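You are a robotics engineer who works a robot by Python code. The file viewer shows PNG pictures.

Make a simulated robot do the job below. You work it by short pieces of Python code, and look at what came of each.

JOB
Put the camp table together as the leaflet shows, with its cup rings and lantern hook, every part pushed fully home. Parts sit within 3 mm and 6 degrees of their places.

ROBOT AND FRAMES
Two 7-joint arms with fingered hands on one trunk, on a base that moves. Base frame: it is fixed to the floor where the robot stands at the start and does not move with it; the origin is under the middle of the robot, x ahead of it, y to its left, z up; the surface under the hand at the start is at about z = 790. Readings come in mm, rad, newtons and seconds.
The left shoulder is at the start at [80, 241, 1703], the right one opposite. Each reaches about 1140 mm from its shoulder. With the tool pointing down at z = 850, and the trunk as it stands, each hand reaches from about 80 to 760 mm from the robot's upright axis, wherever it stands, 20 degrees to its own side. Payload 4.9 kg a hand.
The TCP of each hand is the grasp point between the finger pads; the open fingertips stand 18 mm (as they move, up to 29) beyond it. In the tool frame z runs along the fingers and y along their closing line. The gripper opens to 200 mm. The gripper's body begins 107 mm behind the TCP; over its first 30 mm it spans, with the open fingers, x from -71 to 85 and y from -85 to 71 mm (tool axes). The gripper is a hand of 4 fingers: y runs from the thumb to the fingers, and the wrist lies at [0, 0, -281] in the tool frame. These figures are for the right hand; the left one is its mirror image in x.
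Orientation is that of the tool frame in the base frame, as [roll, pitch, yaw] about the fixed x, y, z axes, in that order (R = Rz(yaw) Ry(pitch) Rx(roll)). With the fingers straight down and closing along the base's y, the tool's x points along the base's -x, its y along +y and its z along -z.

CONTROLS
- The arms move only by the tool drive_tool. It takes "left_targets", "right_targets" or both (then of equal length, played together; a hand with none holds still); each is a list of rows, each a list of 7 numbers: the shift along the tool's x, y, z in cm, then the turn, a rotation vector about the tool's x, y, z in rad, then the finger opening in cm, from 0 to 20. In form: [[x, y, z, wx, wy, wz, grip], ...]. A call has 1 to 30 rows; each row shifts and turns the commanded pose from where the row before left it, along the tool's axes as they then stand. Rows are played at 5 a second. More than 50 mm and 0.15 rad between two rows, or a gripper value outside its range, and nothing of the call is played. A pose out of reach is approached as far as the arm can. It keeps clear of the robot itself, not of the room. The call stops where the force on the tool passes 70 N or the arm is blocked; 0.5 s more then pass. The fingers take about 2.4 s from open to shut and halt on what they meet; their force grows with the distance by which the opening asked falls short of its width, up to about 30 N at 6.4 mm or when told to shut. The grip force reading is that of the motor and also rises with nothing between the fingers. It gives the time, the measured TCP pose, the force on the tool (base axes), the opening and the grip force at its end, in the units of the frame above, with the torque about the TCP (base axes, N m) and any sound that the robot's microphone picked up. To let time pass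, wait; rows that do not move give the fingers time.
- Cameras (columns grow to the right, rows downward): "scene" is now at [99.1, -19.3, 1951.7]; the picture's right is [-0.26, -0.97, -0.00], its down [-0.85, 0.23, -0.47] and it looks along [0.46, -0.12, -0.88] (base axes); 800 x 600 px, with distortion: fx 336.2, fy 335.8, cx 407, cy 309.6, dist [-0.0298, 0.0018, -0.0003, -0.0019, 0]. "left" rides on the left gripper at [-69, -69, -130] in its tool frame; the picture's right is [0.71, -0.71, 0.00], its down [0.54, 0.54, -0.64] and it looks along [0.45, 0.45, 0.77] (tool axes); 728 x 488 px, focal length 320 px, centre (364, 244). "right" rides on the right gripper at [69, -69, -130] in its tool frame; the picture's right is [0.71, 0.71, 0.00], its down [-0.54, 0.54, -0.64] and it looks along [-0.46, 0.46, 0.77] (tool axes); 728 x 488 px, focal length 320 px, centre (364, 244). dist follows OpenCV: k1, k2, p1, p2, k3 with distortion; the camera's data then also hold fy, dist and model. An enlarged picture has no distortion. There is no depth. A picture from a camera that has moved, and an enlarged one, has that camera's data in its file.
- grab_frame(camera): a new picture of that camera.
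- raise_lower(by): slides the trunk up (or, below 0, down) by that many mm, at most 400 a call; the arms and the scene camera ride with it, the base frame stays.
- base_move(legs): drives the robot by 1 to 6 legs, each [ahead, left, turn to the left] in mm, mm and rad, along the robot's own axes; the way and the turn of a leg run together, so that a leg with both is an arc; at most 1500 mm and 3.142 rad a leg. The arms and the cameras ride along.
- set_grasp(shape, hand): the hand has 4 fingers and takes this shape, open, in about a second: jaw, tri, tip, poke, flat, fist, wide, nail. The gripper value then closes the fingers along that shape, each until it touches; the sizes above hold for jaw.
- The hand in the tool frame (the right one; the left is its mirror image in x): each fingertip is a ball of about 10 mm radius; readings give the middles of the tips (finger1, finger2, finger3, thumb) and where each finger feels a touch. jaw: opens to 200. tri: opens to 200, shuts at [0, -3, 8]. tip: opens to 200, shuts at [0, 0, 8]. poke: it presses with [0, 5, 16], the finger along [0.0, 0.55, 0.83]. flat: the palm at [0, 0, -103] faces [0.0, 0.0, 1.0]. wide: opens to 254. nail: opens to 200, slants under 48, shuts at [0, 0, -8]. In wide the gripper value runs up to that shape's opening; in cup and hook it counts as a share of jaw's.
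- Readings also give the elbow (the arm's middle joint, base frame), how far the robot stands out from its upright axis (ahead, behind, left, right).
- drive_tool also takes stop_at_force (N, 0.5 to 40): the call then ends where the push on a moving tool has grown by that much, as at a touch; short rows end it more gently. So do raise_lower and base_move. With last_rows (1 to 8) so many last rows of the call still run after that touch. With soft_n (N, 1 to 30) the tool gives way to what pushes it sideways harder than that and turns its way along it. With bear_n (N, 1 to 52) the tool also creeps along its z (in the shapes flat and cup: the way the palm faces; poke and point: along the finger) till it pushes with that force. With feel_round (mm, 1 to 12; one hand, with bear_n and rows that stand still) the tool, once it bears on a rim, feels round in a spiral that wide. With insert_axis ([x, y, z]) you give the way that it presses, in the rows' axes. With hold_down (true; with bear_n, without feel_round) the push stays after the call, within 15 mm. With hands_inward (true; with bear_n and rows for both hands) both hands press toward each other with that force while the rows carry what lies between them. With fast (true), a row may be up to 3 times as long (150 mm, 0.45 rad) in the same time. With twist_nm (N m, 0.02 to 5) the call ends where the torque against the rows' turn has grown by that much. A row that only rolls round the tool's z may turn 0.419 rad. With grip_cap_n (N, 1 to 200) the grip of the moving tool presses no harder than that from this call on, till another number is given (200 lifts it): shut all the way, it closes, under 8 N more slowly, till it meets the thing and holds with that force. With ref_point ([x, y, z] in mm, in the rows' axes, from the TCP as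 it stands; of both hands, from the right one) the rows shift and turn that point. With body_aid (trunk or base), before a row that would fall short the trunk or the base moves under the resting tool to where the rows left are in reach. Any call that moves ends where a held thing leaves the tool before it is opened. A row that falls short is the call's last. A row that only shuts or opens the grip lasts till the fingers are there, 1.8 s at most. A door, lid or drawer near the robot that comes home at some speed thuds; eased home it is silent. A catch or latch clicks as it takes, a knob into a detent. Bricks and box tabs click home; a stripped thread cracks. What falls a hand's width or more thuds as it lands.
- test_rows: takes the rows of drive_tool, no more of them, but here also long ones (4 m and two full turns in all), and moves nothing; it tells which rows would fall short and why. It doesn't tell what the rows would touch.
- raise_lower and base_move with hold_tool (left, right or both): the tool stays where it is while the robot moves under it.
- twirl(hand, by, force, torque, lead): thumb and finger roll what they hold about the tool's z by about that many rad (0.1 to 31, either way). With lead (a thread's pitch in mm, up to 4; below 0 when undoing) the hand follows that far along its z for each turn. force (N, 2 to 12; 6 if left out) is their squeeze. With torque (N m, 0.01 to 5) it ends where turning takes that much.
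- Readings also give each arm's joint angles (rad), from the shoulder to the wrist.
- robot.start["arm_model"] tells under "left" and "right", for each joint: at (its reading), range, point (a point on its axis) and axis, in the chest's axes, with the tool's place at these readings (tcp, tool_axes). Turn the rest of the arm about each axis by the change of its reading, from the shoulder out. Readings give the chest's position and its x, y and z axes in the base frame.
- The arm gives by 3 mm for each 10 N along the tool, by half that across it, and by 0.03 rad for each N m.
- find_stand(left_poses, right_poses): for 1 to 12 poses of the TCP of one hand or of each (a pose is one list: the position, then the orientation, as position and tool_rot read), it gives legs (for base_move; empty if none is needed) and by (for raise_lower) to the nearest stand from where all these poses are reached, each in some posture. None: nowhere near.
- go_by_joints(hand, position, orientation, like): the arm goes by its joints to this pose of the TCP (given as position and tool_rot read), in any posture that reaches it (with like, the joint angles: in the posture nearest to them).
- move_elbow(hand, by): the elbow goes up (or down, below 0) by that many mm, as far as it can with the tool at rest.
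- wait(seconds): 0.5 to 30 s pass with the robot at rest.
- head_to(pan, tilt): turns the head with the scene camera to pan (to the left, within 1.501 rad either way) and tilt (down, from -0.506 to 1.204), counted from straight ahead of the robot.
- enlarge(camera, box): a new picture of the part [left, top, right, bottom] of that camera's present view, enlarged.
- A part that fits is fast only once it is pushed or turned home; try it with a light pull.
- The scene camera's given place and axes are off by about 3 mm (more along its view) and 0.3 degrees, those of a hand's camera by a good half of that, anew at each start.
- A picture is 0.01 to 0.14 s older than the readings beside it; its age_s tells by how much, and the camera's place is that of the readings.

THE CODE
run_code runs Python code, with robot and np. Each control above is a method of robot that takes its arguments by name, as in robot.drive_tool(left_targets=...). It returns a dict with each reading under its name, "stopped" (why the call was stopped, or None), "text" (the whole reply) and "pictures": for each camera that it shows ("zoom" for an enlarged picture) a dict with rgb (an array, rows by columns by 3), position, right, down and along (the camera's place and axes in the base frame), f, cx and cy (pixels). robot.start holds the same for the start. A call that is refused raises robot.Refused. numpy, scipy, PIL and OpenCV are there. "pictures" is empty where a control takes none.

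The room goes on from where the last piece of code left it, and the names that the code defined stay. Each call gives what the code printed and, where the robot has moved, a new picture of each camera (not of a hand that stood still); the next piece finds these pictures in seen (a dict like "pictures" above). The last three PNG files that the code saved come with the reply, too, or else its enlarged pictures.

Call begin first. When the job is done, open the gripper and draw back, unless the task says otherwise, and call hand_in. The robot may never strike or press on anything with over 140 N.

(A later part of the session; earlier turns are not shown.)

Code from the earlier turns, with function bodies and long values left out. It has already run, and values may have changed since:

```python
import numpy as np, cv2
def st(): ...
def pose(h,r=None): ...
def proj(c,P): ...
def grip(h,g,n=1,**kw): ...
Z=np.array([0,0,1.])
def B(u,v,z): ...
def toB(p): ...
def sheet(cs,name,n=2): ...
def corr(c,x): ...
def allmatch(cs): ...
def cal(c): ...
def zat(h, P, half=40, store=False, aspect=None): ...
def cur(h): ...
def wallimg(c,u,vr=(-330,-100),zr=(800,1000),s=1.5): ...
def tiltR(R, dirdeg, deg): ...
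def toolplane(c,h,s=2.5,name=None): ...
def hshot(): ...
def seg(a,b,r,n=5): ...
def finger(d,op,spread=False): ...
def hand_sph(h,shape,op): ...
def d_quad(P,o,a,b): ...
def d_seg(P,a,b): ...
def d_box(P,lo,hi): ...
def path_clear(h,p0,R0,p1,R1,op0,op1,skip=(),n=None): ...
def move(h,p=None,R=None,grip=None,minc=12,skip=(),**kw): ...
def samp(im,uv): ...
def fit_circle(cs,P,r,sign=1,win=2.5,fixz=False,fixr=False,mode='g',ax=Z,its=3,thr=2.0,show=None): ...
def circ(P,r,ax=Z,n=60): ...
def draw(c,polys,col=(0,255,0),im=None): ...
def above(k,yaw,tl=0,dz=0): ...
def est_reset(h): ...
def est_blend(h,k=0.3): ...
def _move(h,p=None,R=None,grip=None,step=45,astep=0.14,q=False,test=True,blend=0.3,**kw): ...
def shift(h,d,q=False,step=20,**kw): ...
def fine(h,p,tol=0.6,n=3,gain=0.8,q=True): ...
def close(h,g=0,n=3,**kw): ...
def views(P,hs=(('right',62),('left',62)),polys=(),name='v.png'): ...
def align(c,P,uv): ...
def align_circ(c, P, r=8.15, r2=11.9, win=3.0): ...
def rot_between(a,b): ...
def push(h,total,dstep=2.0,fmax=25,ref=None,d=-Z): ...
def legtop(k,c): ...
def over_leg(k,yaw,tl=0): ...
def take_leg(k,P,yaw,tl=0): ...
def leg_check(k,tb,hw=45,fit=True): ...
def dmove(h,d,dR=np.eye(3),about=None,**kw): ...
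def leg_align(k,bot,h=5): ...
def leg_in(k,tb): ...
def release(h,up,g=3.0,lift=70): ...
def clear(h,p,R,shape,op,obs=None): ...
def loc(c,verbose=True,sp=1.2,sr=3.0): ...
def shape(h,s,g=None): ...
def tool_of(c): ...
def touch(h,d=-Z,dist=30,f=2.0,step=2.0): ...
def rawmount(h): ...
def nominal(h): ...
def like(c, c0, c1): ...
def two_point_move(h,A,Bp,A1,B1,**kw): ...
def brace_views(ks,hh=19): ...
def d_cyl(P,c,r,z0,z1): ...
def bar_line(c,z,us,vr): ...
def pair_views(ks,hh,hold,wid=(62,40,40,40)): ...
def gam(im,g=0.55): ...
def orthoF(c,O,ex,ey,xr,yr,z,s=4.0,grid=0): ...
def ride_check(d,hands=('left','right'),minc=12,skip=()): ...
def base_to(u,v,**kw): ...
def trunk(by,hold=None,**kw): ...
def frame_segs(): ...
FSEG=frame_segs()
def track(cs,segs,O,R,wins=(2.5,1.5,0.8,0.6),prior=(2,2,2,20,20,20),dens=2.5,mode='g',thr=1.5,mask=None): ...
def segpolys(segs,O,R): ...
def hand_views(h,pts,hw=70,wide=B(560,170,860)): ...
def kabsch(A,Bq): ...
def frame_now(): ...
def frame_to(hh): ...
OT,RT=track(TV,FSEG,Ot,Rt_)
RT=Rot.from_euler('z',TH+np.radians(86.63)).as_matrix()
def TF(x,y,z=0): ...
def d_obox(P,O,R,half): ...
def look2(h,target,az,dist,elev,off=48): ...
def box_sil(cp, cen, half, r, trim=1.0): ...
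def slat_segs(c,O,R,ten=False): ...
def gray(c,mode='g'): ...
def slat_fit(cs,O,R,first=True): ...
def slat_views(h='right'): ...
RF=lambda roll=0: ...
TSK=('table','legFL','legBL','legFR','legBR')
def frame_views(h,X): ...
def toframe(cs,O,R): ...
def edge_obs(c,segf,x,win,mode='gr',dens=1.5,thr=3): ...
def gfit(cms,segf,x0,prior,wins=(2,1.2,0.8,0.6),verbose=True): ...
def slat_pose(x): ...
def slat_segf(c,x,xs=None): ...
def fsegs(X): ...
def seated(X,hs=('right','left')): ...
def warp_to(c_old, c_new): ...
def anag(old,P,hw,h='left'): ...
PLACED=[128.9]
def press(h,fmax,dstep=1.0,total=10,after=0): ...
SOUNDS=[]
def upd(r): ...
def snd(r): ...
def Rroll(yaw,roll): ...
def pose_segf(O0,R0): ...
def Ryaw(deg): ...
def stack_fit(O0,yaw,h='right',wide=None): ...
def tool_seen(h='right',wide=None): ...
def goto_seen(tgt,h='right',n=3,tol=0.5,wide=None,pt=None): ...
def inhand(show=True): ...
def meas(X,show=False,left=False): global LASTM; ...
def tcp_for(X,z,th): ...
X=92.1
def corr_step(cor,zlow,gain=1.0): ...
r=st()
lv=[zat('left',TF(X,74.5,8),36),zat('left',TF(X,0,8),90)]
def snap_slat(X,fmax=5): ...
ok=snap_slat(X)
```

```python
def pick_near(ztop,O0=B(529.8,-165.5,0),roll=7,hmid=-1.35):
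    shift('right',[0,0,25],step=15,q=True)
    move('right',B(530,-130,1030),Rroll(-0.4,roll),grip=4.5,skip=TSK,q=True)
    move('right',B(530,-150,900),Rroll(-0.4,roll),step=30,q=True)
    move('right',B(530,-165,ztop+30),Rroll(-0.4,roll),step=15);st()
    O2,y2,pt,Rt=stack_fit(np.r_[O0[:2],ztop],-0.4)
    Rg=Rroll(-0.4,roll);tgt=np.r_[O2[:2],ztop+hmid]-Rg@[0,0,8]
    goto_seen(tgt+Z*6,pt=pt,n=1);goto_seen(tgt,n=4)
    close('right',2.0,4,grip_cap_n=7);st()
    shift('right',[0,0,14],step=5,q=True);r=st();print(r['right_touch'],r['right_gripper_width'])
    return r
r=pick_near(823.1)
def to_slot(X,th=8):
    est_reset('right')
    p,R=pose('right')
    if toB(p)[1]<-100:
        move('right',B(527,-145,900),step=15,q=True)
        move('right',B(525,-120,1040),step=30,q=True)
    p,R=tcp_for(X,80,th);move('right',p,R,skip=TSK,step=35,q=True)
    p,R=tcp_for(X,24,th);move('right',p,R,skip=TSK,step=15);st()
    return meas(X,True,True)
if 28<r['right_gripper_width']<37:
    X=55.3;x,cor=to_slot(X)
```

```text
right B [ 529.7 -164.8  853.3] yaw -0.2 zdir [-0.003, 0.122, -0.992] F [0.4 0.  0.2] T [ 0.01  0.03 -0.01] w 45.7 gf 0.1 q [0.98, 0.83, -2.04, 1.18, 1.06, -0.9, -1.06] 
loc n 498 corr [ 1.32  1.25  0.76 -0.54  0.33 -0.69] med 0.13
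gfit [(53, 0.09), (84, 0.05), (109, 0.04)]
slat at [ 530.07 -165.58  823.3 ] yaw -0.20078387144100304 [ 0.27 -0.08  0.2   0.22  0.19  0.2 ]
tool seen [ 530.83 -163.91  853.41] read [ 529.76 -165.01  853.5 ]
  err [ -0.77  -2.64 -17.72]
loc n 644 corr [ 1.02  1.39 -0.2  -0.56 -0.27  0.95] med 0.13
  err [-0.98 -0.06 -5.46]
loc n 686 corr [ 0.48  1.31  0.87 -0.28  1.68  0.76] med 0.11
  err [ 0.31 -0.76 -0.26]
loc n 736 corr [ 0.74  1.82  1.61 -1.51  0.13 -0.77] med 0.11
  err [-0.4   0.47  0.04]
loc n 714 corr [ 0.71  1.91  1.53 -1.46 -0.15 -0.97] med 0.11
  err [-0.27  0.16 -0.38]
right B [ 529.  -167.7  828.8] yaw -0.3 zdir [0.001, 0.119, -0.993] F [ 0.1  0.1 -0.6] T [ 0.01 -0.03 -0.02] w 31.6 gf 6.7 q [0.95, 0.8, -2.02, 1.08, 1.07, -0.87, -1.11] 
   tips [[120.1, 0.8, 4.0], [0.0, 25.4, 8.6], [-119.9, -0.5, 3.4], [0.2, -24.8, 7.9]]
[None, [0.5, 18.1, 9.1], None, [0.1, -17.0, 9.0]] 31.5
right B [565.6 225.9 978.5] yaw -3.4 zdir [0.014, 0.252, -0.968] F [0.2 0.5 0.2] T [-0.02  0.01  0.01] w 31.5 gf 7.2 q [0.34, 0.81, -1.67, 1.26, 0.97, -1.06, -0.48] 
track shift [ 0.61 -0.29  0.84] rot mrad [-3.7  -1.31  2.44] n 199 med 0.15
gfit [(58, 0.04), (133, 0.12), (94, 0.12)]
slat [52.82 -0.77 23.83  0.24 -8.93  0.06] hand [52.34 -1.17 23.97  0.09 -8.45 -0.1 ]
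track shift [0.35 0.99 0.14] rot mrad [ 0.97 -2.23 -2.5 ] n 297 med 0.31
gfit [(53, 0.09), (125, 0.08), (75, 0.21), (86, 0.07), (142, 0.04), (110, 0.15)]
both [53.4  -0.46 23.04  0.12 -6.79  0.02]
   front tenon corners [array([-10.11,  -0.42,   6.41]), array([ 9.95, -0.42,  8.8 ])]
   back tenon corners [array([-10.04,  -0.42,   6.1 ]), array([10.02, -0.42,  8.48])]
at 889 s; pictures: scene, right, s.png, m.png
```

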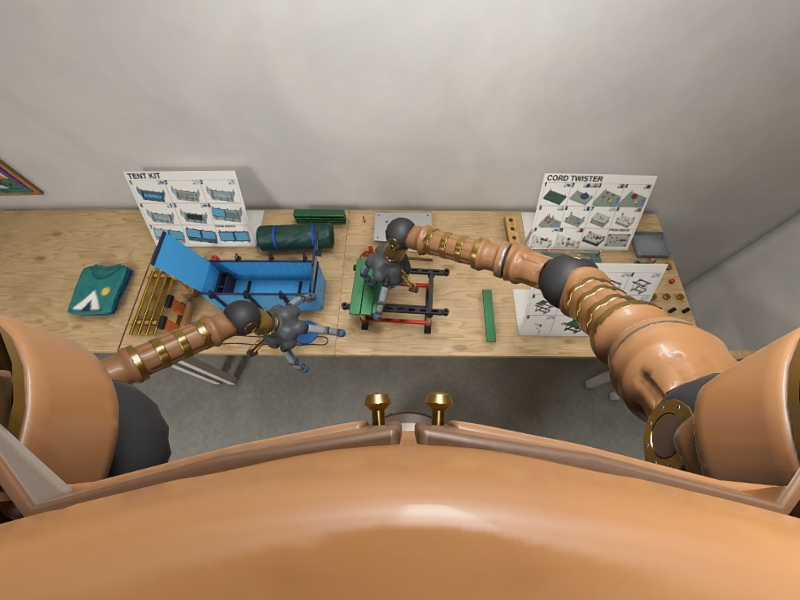

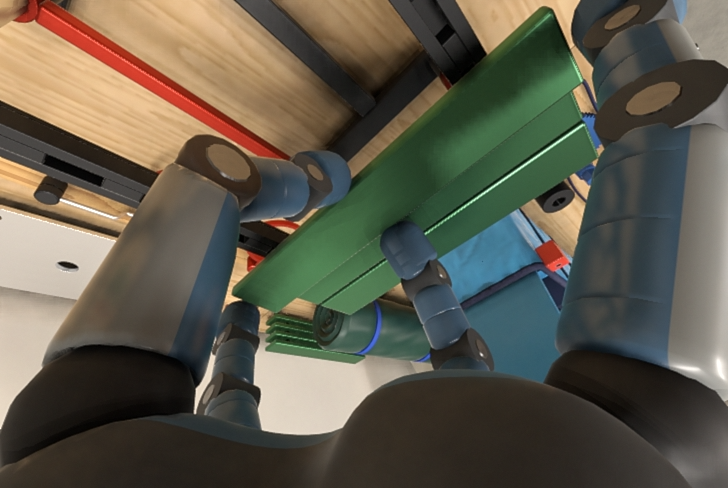

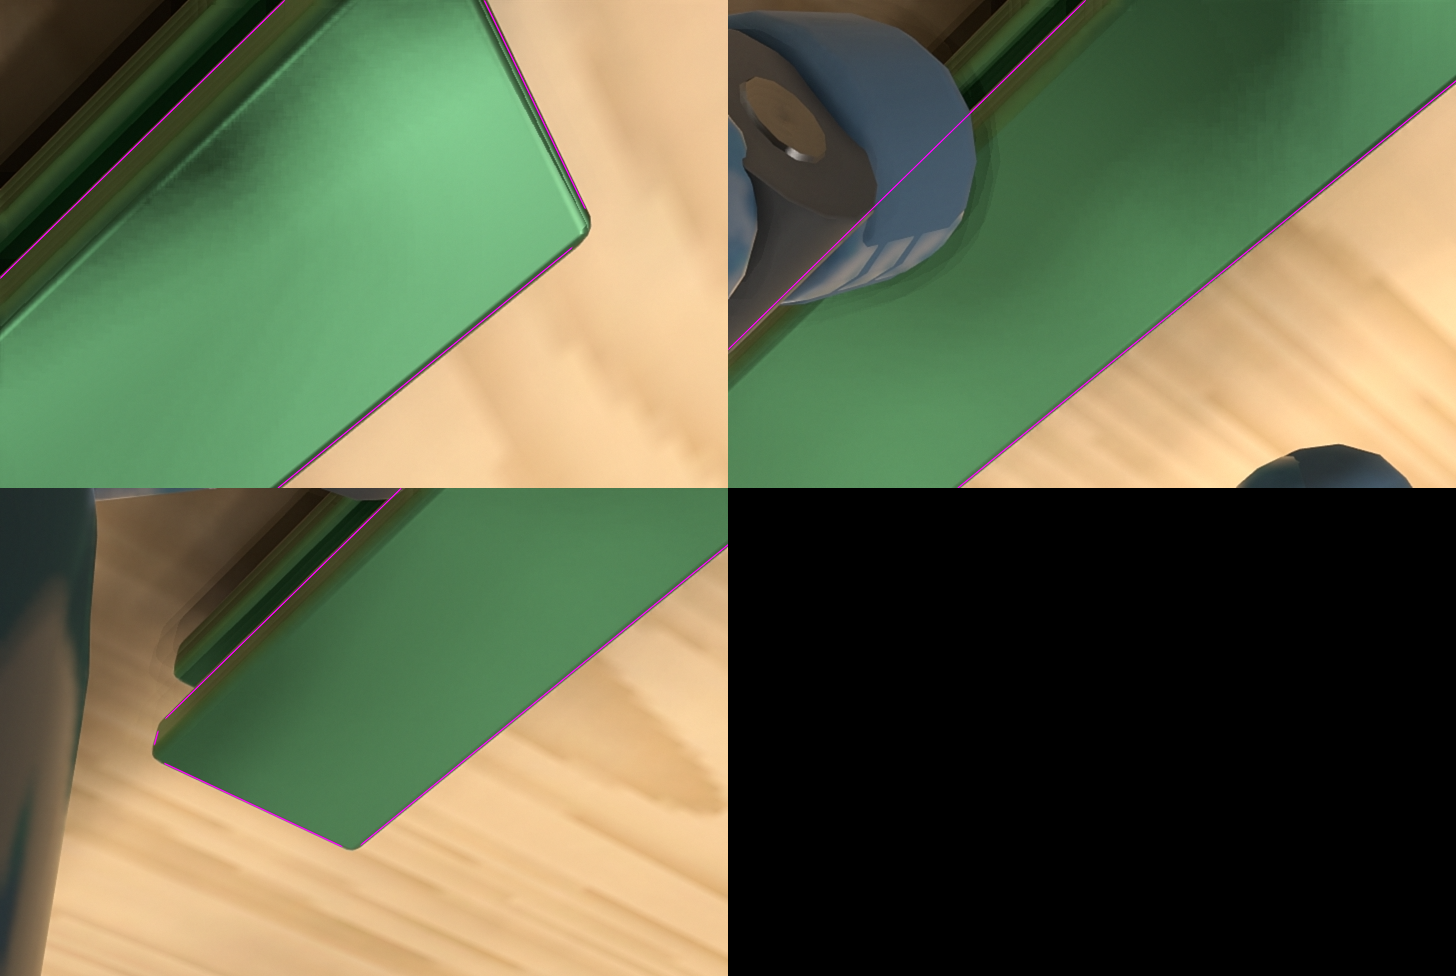

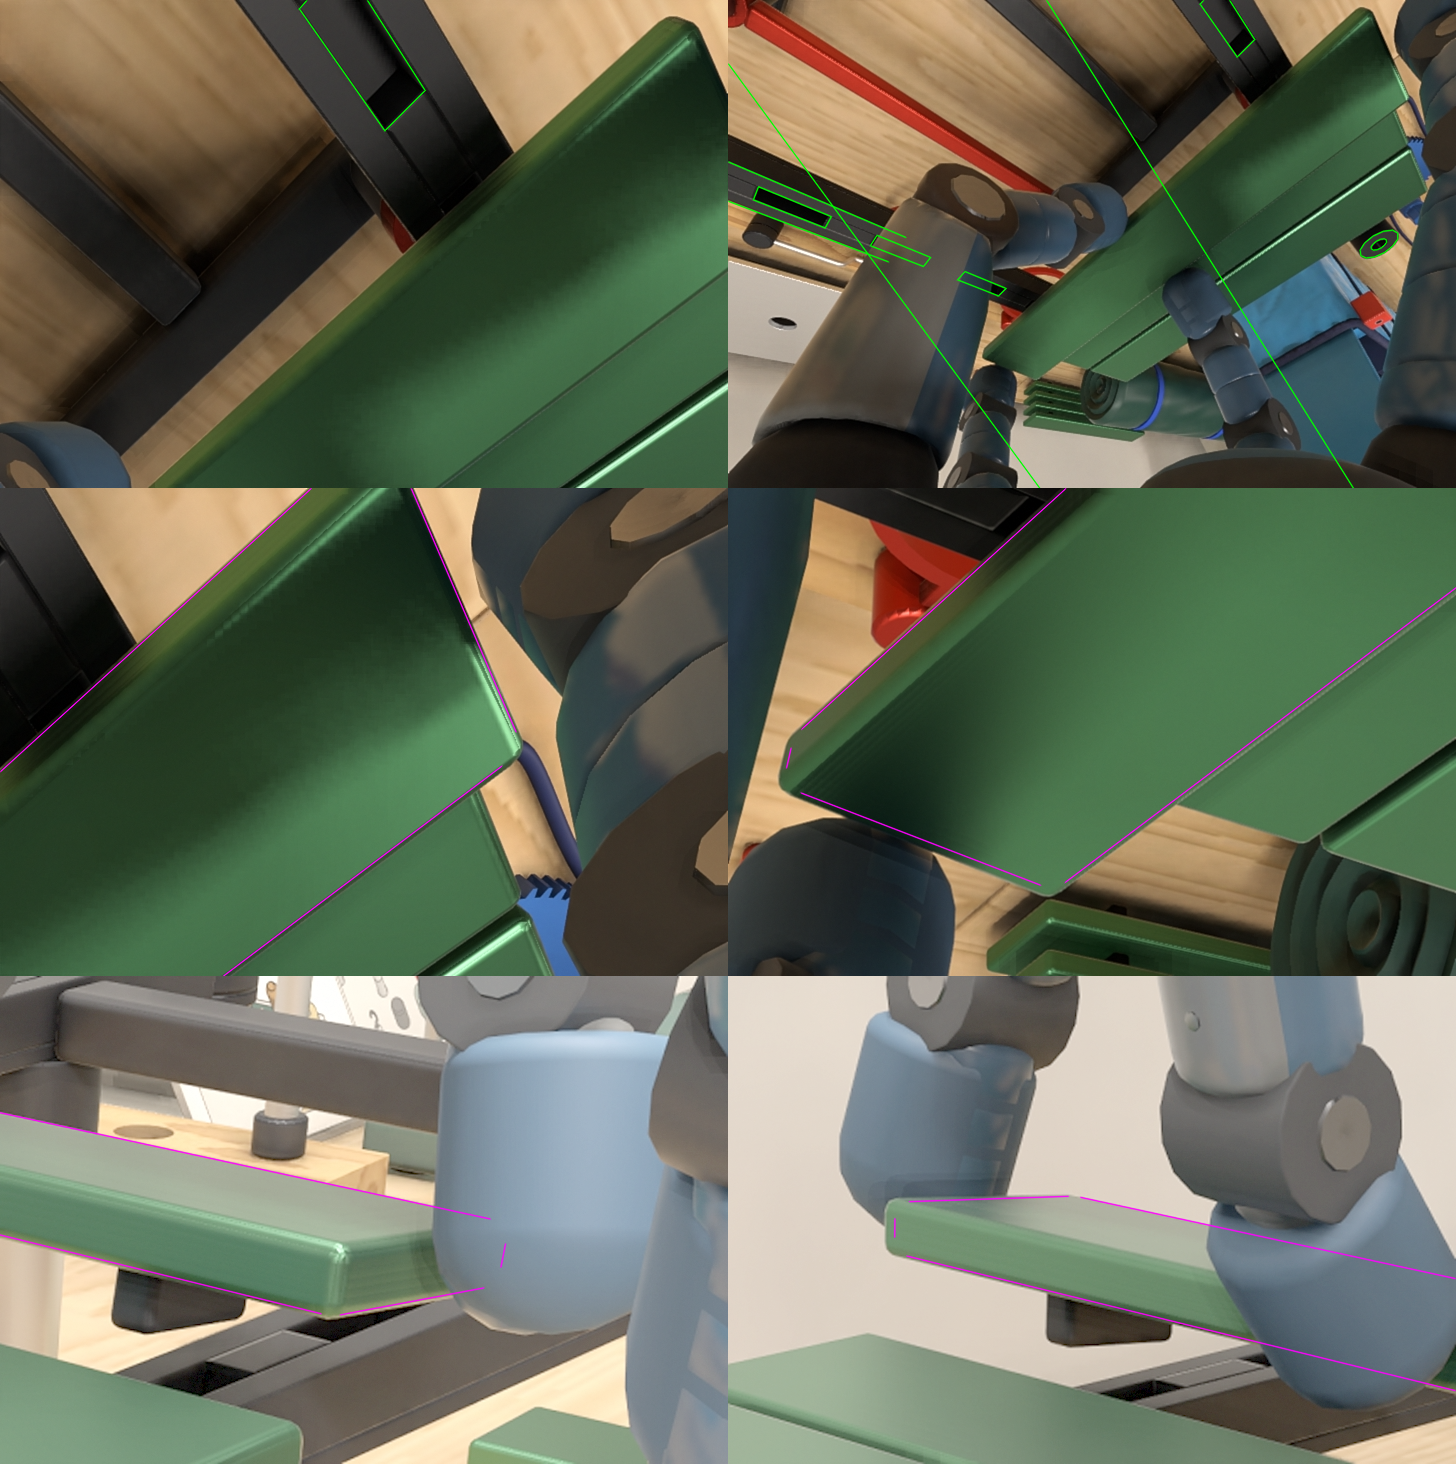

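```python
FS2=[]
for a,b in FSEG:
    n=max(1,int(np.linalg.norm(b-a)/7.6))
    FS2+=[(a+(b-a)*i/n,a+(b-a)*(i+1)/n) for i in range(n)]
def fsegs(X):
    cov=PLACED+[X]
    return [s for s in FS2 if not (abs(s[0][2])<1 and any(abs((s[0][0]+s[1][0])/2-x)<19 for x in cov))]
def draw(c,polys,col=(0,255,0),im=None):
    im=c['rgb'].copy() if im is None else np.ascontiguousarray(im)
    for pl in polys:
        pl=np.atleast_2d(np.array(pl,float))
        if ((pl-c['p'])@c['R'][:,2]).min()<15: continue
        uv=proj(c,pl)
        if np.abs(uv).max()<1e5: cv2.polylines(im,[np.round(uv*16).astype(np.int32)],False,col,1,cv2.LINE_AA,4)
    return im
x,cor=meas(X,False,True)
corr_step(cor,1.5)
x,cor=meas(X,False,True)
```

```text
track shift [ 0.59 -0.36  0.87] rot mrad [-3.46 -1.53  2.43] n 246 med 0.18
gfit [(58, 0.04), (134, 0.11), (94, 0.12)]
slat [52.89 -0.79 23.78  0.25 -9.    0.06] hand [52.41 -1.19 23.92  0.1  -8.43 -0.1 ]
track shift [ 1.11  0.58 -0.21] rot mrad [-0.72  0.1  -1.23] n 361 med 0.32
gfit [(51, 0.06), (120, 0.09), (90, 0.25), (89, 0.08), (140, 0.05), (107, 0.13)]
both [53.21 -0.5  23.31 -0.01 -6.78 -0.08]
   front tenon corners [array([-10.16,  -0.49,   6.52]), array([ 9.9 , -0.52,  8.91])]
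   back tenon corners [array([-10.36,  -0.49,   6.53]), array([ 9.7 , -0.52,  8.91])]
  shift [ 0.51  0.51 -5.02]
track shift [0.15 0.05 1.19] rot mrad [-2.6  -3.88  2.76] n 239 med 0.16
gfit [(59, 0.04), (129, 0.08), (97, 0.08)]
slat [52.96  0.28 18.85  0.27 -8.97  0.03] hand [52.45 -0.17 19.    0.17 -8.3  -0.11]
track shift [-0.69  2.87  0.58] rot mrad [ 1.61 -3.99 -1.31] n 375 med 0.26
gfit [(59, 0.1), (131, 0.12), (97, 0.26), (92, 0.04), (140, 0.04), (114, 0.12)]
both [53.21  0.36 18.49  0.23 -6.83 -0.01]
   front tenon corners [array([-10.26,   0.43,   1.99]), array([9.8 , 0.42, 4.4 ])]
   back tenon corners [array([-10.24,   0.43,   1.4 ]), array([9.81, 0.42, 3.8 ])]
at 891 s; pictures: scene, right, 1702_zoom.png, 1704_zoom.png, 1706_zoom.png
```

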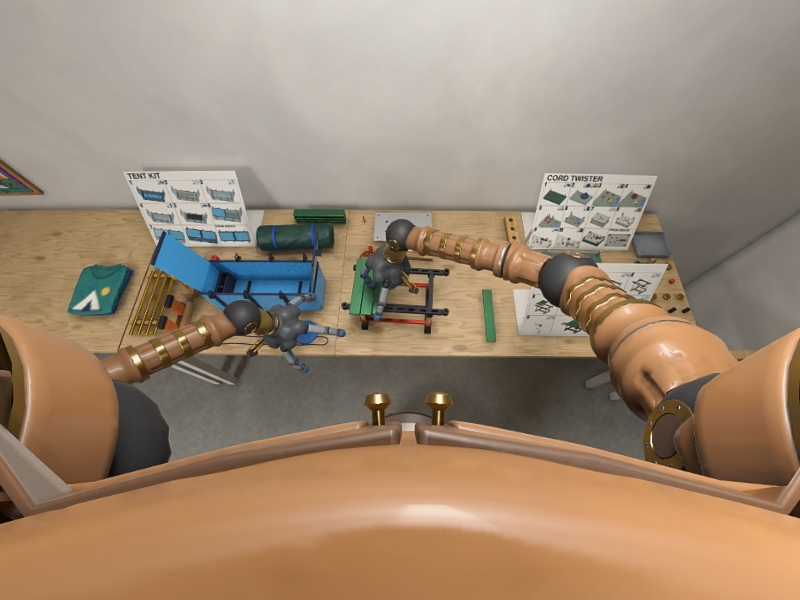

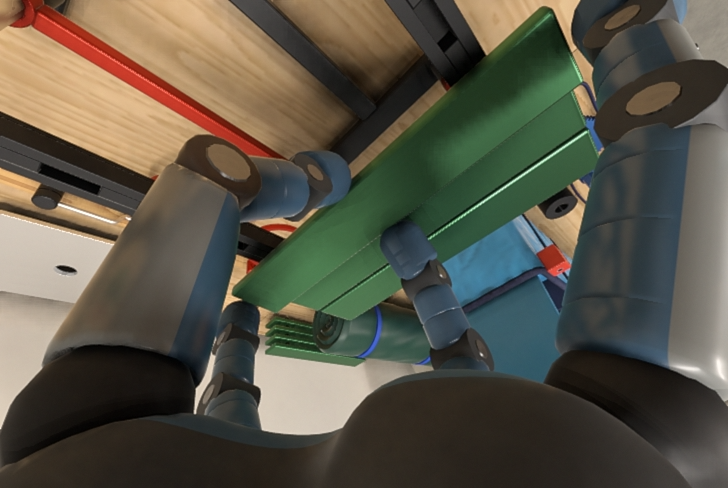

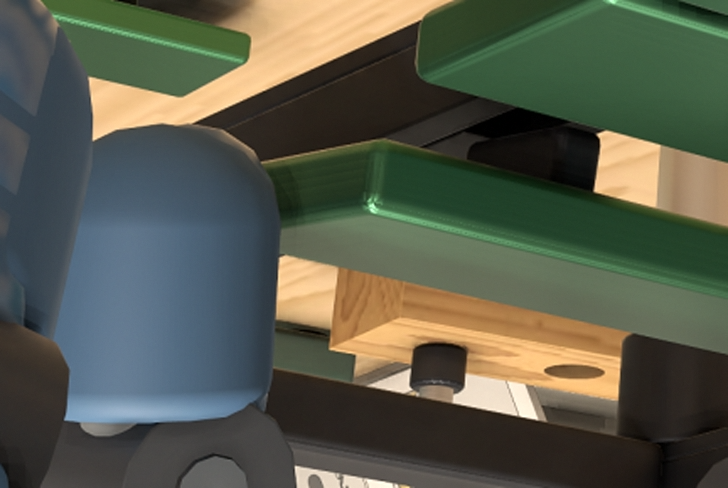

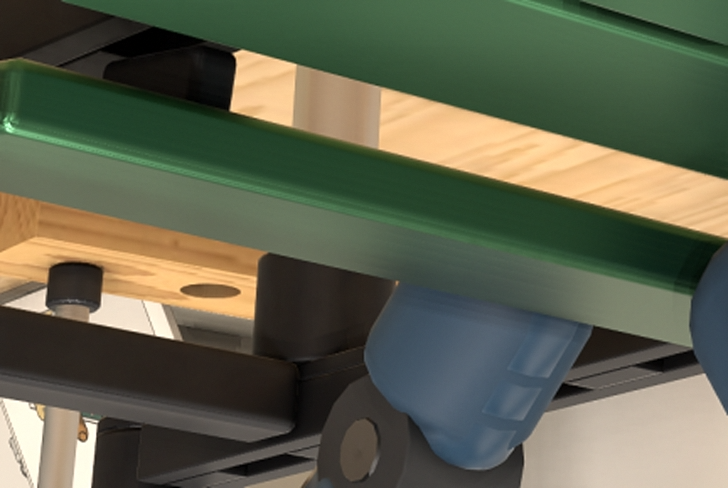

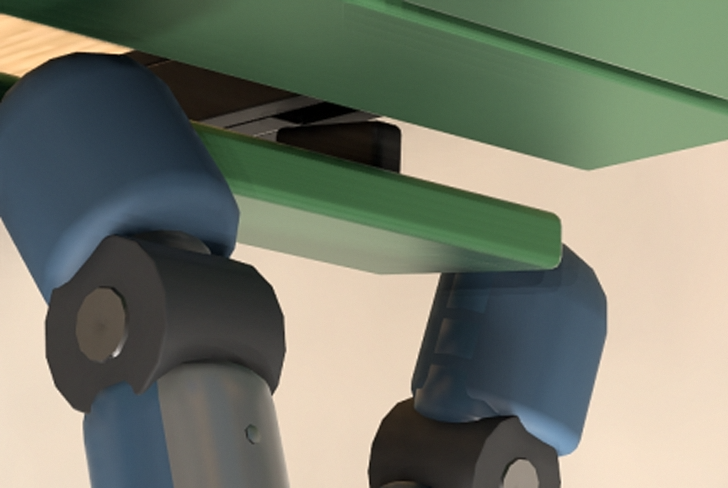

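```python
import io,contextlib
def quiet(f,*a,**k):
    with contextlib.redirect_stdout(io.StringIO()): return f(*a,**k)
def insert(X,x,cor,n=6,dz=1.4,left=True,xl=-9.75,fstop=1.1):
    for i in range(n):
        d=np.array([0.7*(xl-cor[:,0,0].mean()),0.7*(-0.1-cor[:,:,1].mean()),-dz])
        shift('right',RT@d,step=3,q=True);r=st();F=RT.T@np.array(r['right_mean force'])
        x,cor=quiet(meas,X,False,left)
        print('d',d,'F',F.round(1),'low',cor[0,0],cor[1,0],'high z',cor[:,1,2],'roll %.1f'%x[4])
        if F[2]>fstop: break
    return x,cor
x,cor=insert(X,x,cor)
lv=[zat('left',TF(X,74.5,8),36),zat('left',TF(X+20,0,8),45)]
sheet([gam(c['rgb'])[::-1,::-1] for c in lv],'a.png')
```

```text
d [ 0.35 -0.37 -1.4 ] F [ 0.1 -0.5 -0.6] low [-9.72 -0.03  0.94] [-9.32 -0.02  0.03] high z [3.31 2.4 ] roll -6.7
d [-0.16 -0.07 -1.4 ] F [-0.1 -0.2 -0.4] low [-9.5  -0.26 -0.39] [-9.16 -0.25 -1.14] high z [1.96 1.21] roll -6.7
d [-0.29  0.1  -1.4 ] F [-0.2  0.3 -0.5] low [-8.49 -0.32 -2.11] [-9.82 -0.31 -2.58] high z [-0.01 -0.48] roll -6.0
d [-0.42  0.22 -1.4 ] F [ 0.3 -0.5  0.5] low [-10.49  -0.32  -2.62] [-9.76 -0.32 -3.1 ] high z [-0.63 -1.11] roll -5.7
d [ 0.26  0.12 -1.4 ] F [-0.1  0.2  4.4] low [-9.65 -0.41 -3.47] [-9.89 -0.4  -2.88] high z [-1.24 -0.65] roll -6.3
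at 896 s; pictures: scene, right, a.png
```

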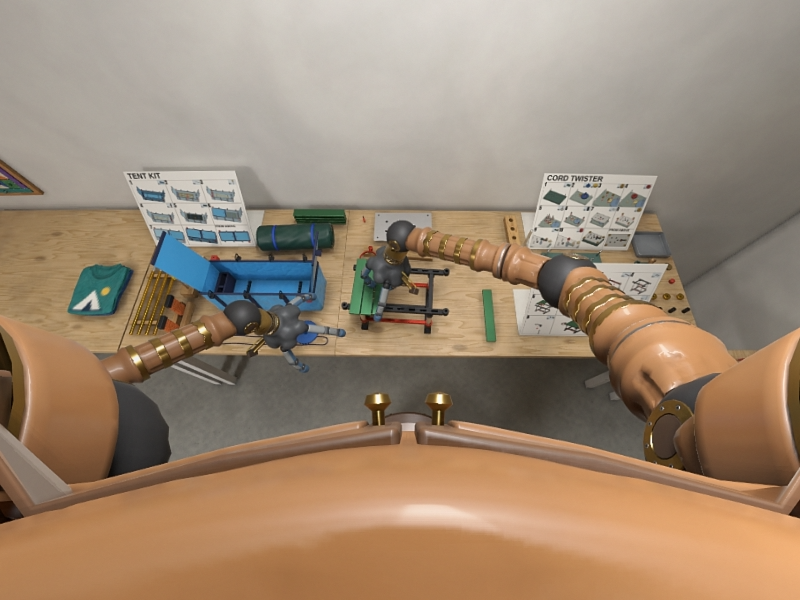

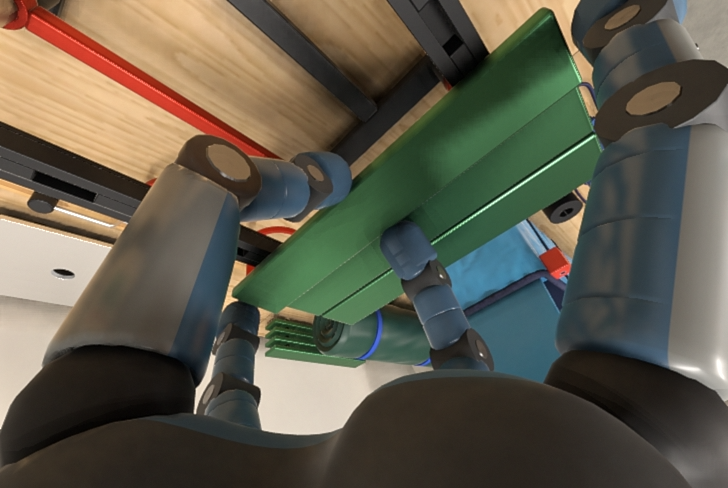

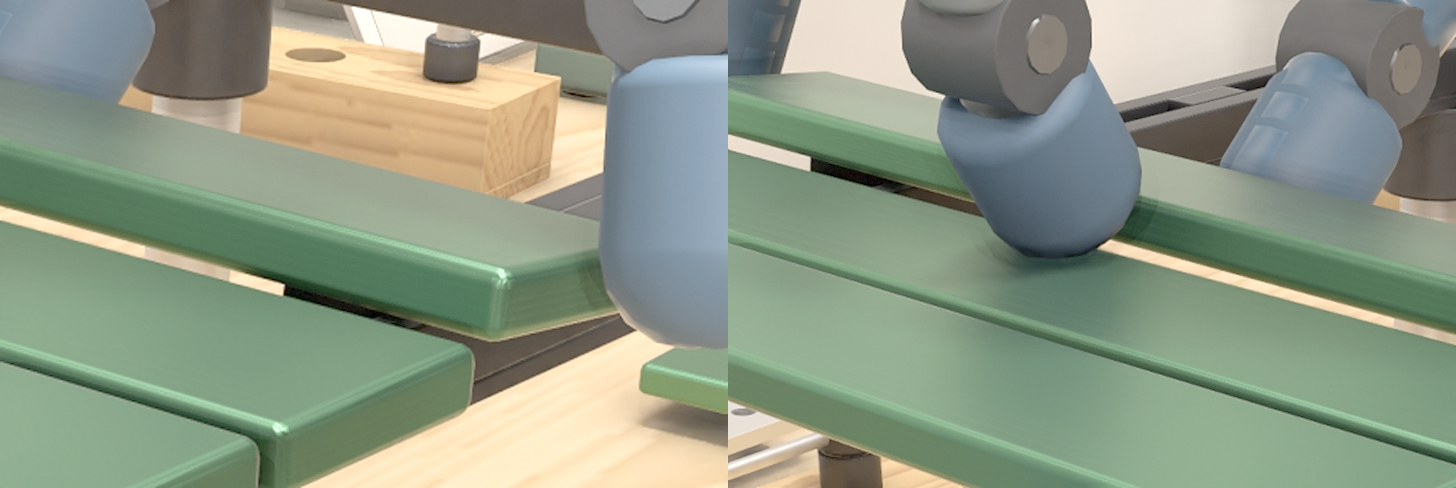

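```python
def drop_in(X,up=1.0):
    shift('right',[0,0,up],step=3,q=True)
    close('right',4.0,3);st()
    x=seated(X,('left',))
    lv=[zat('left',TF(X,74.5,8),36),zat('left',TF(X,0,8),90)]
    sheet([gam(c['rgb'])[::-1,::-1] for c in lv],'a.png');return x
x=drop_in(X)
if x[2]<8.8 and abs(x[4])<1.5 and abs(x[3])<0.6:
    if snap_slat(X): PLACED.append(X)
print(PLACED)
```

```text
right B [564.3 224.8 966.8] yaw -3.5 zdir [0.014, 0.254, -0.967] F [0.1 0.1 0.6] T [ 0.02  0.01 -0.02] w 40.7 gf 0.1 q [0.33, 0.81, -1.68, 1.24, 0.98, -1.03, -0.49] 
   tips [[115.7, -1.0, 5.5], [-0.4, 31.3, 8.3], [-116.0, -0.2, 5.3], [0.0, -28.1, 7.1]]
track shift [-0.09  1.21  0.31] rot mrad [ 2.76 -5.18 -1.14] n 364 med 0.28
gfit [(77, 0.07), (98, 0.07), (69, 0.11)]
seated fit [55.56 -0.62  7.85  0.27  0.15  0.31]
right B [566.5 228.1 988.9] yaw -3.0 zdir [0.0, 0.002, -1.0] F [-1.1 -0.1 -1. ] T [ 0.02 -0.   -0.01] w 6.2 gf 0.1 q [0.14, 0.9, -1.66, 1.18, 0.96, -1.26, -0.35] 
   ## sound 904.2 heard: snap
right B [566.1 229.3 975.1] yaw -3.0 zdir [0.0, 0.003, -1.0] F [-0.2  0.8 -0.2] T [-0.01 -0.01 -0.02] w 3.4 gf 0.1 q [0.13, 0.9, -1.67, 1.13, 0.97, -1.22, -0.36] STOP:stopped in row 12 (right hand): the force on the tool changed by as much as was asked; the commanded pose now lies on the row's line, as far along as the tool got
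at [56.45 -0.55 27.94]
sounds [(904.2, 'heard: snap')]
[128.9, 92.1, 55.3]
at 905 s; pictures: scene, right, a.png
```

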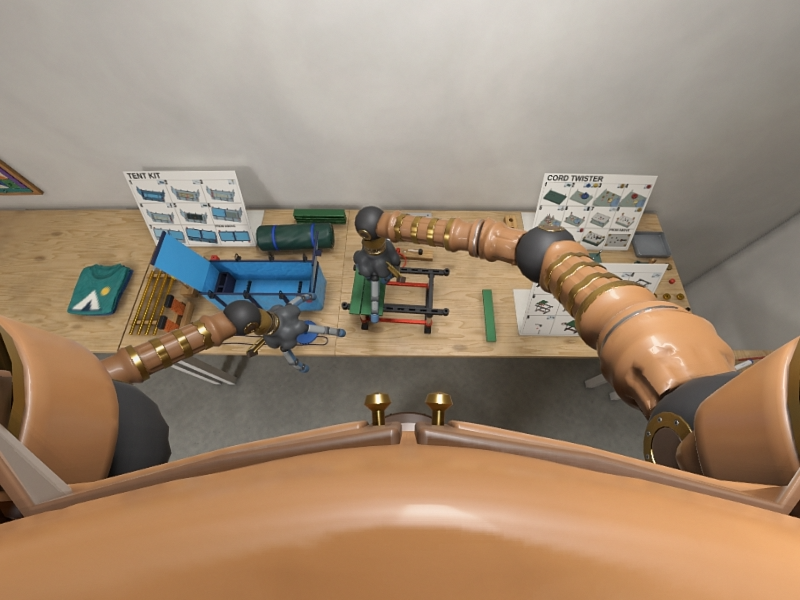

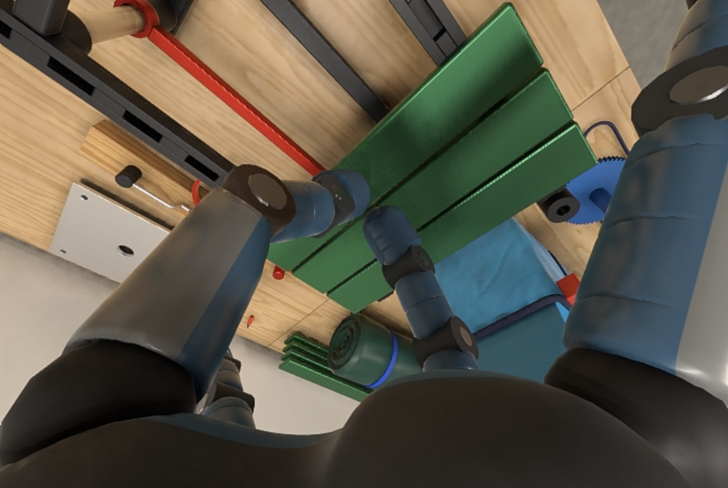

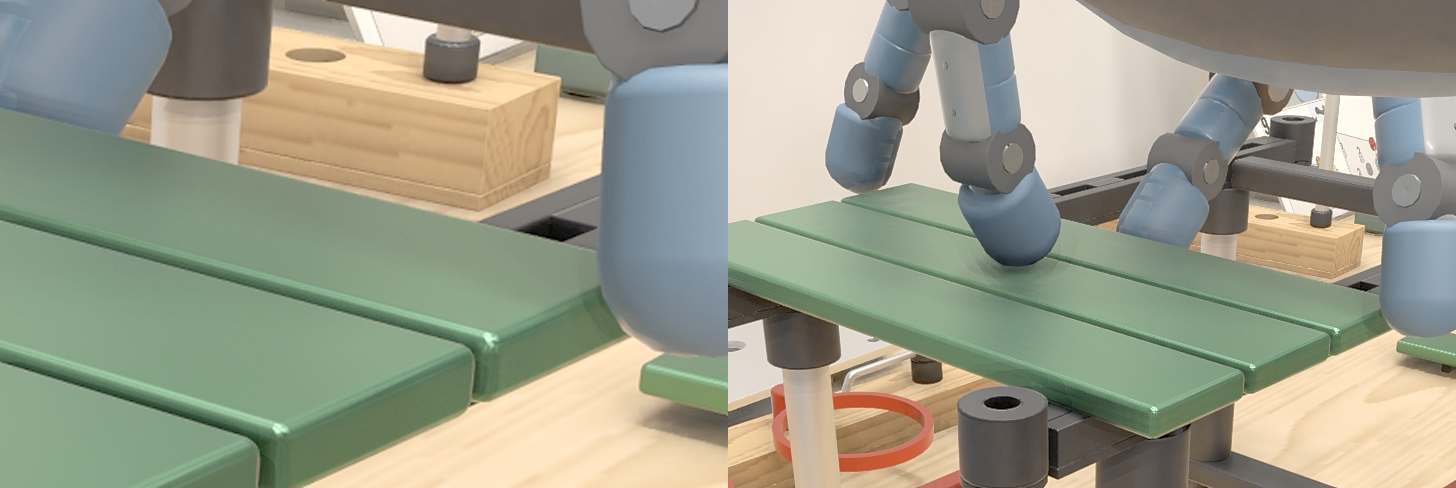

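```python
r=pick_near(807.4,roll=5,hmid=-0.6)
p,R=look2('left',TF(10,55,3),-58,385,19,50)
print(toB(p),{k:v for k,v in clear('left',p,R,'jaw',200).items() if v<60})
est_reset('left');move('left',p,R,step=20)
INH=[-0.3,-0.2,7.0,-5]
inhand()
if 28<r['right_gripper_width']<37:
    X=18.5;x,cor=to_slot(X)
```

```text
right B [ 528.7 -165.7  838.1] yaw -0.5 zdir [0.001, 0.081, -0.997] F [0.4 0.7 0. ] T [ 0.   -0.04 -0.02] w 46.4 gf 0.1 q [0.95, 0.82, -2.04, 1.13, 1.02, -0.9, -1.02] 
loc n 445 corr [ 0.38  1.75 -0.39 -0.95 -0.56  0.41] med 0.15
gfit [(54, 0.07), (89, 0.08), (107, 0.11)]
slat at [ 530.04 -165.74  807.52] yaw -0.21857831342045175 [ 0.24 -0.24  0.12  0.29  0.23  0.18]
tool seen [ 530.47 -165.73  837.97] read [ 528.68 -165.61  838.4 ]
  err [ -0.43  -0.71 -17.2 ]
loc n 681 corr [ 1.22  1.11  0.67 -0.16  0.83 -0.57] med 0.12
  err [-0.73  0.27 -6.15]
loc n 643 corr [ 0.75  2.55  0.64 -1.07 -1.86 -0.43] med 0.15
  err [ 0.37 -0.76  0.82]
loc n 649 corr [ 0.35  1.44  1.14 -1.14  0.76 -1.18] med 0.12
  err [-0.94 -0.07 -0.57]
loc n 641 corr [ 0.47  2.16  0.88 -1.04 -0.34 -0.59] med 0.13
  err [ 0.07 -0.57  0.27]
right B [ 528.8 -166.8  812.9] yaw -0.5 zdir [0.001, 0.081, -0.997] F [-0.3 -0.2  0.1] T [ 0.02 -0.04  0.03] w 32.6 gf 7.2 q [0.91, 0.78, -2.02, 1.04, 1.04, -0.86, -1.07] 
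   tips [[120.2, 0.2, 5.2], [0.3, 24.4, 8.0], [-124.3, -0.2, 2.9], [-0.2, -23.3, 7.8]]
[None, [0.8, 17.8, 8.6], None, [0.6, -17.0, 8.3]] 32.6
[388.01 378.18 989.1 ] {'table': 42.4}
left B [388.5 376.7 990.8] yaw 164.8 zdir [0.192, -0.302, -0.934] F [-0.9 -0.4 -1. ] T [-0.03 -0.01  0.03] w 199.0 gf 0.2 q [1.47, 1.03, -2.4, 1.96, 0.72, -0.8, -0.9] 
gfit [(57, 0.04), (143, 0.04), (92, 0.05)]
in tool [0.07 0.21 7.25] [-4.78  0.27  0.28]
right B [562.4 189.  977.8] yaw -3.3 zdir [0.021, 0.219, -0.976] F [-0.1  0.2  0.2] T [ 0.01 -0.03  0.02] w 32.6 gf 6.7 q [0.42, 0.82, -1.72, 1.33, 0.95, -1.09, -0.48] 
track shift [0.92 0.5  0.68] rot mrad [-6.49  0.57  1.95] n 172 med 0.22
gfit [(57, 0.04), (134, 0.11), (95, 0.07)]
slat [17.17 -0.46 23.78  0.15 -8.93  0.27] hand [16.72 -0.46 23.76 -0.42 -8.09 -0.2 ]
track shift [-0.37  2.45  1.75] rot mrad [ 1.3  -1.05  2.12] n 356 med 0.23
gfit [(57, 0.1), (122, 0.09), (59, 0.12), (86, 0.05), (133, 0.06), (114, 0.14)]
both [17.78 -0.14 22.88 -0.05 -6.55  0.13]
   front tenon corners [array([-9.12, -0.17,  6.05]), array([10.95, -0.12,  8.36])]
   back tenon corners [array([-8.8 , -0.17,  6.2 ]), array([11.27, -0.12,  8.5 ])]
at 928 s; pictures: scene, right, left, s.png, m.png
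```

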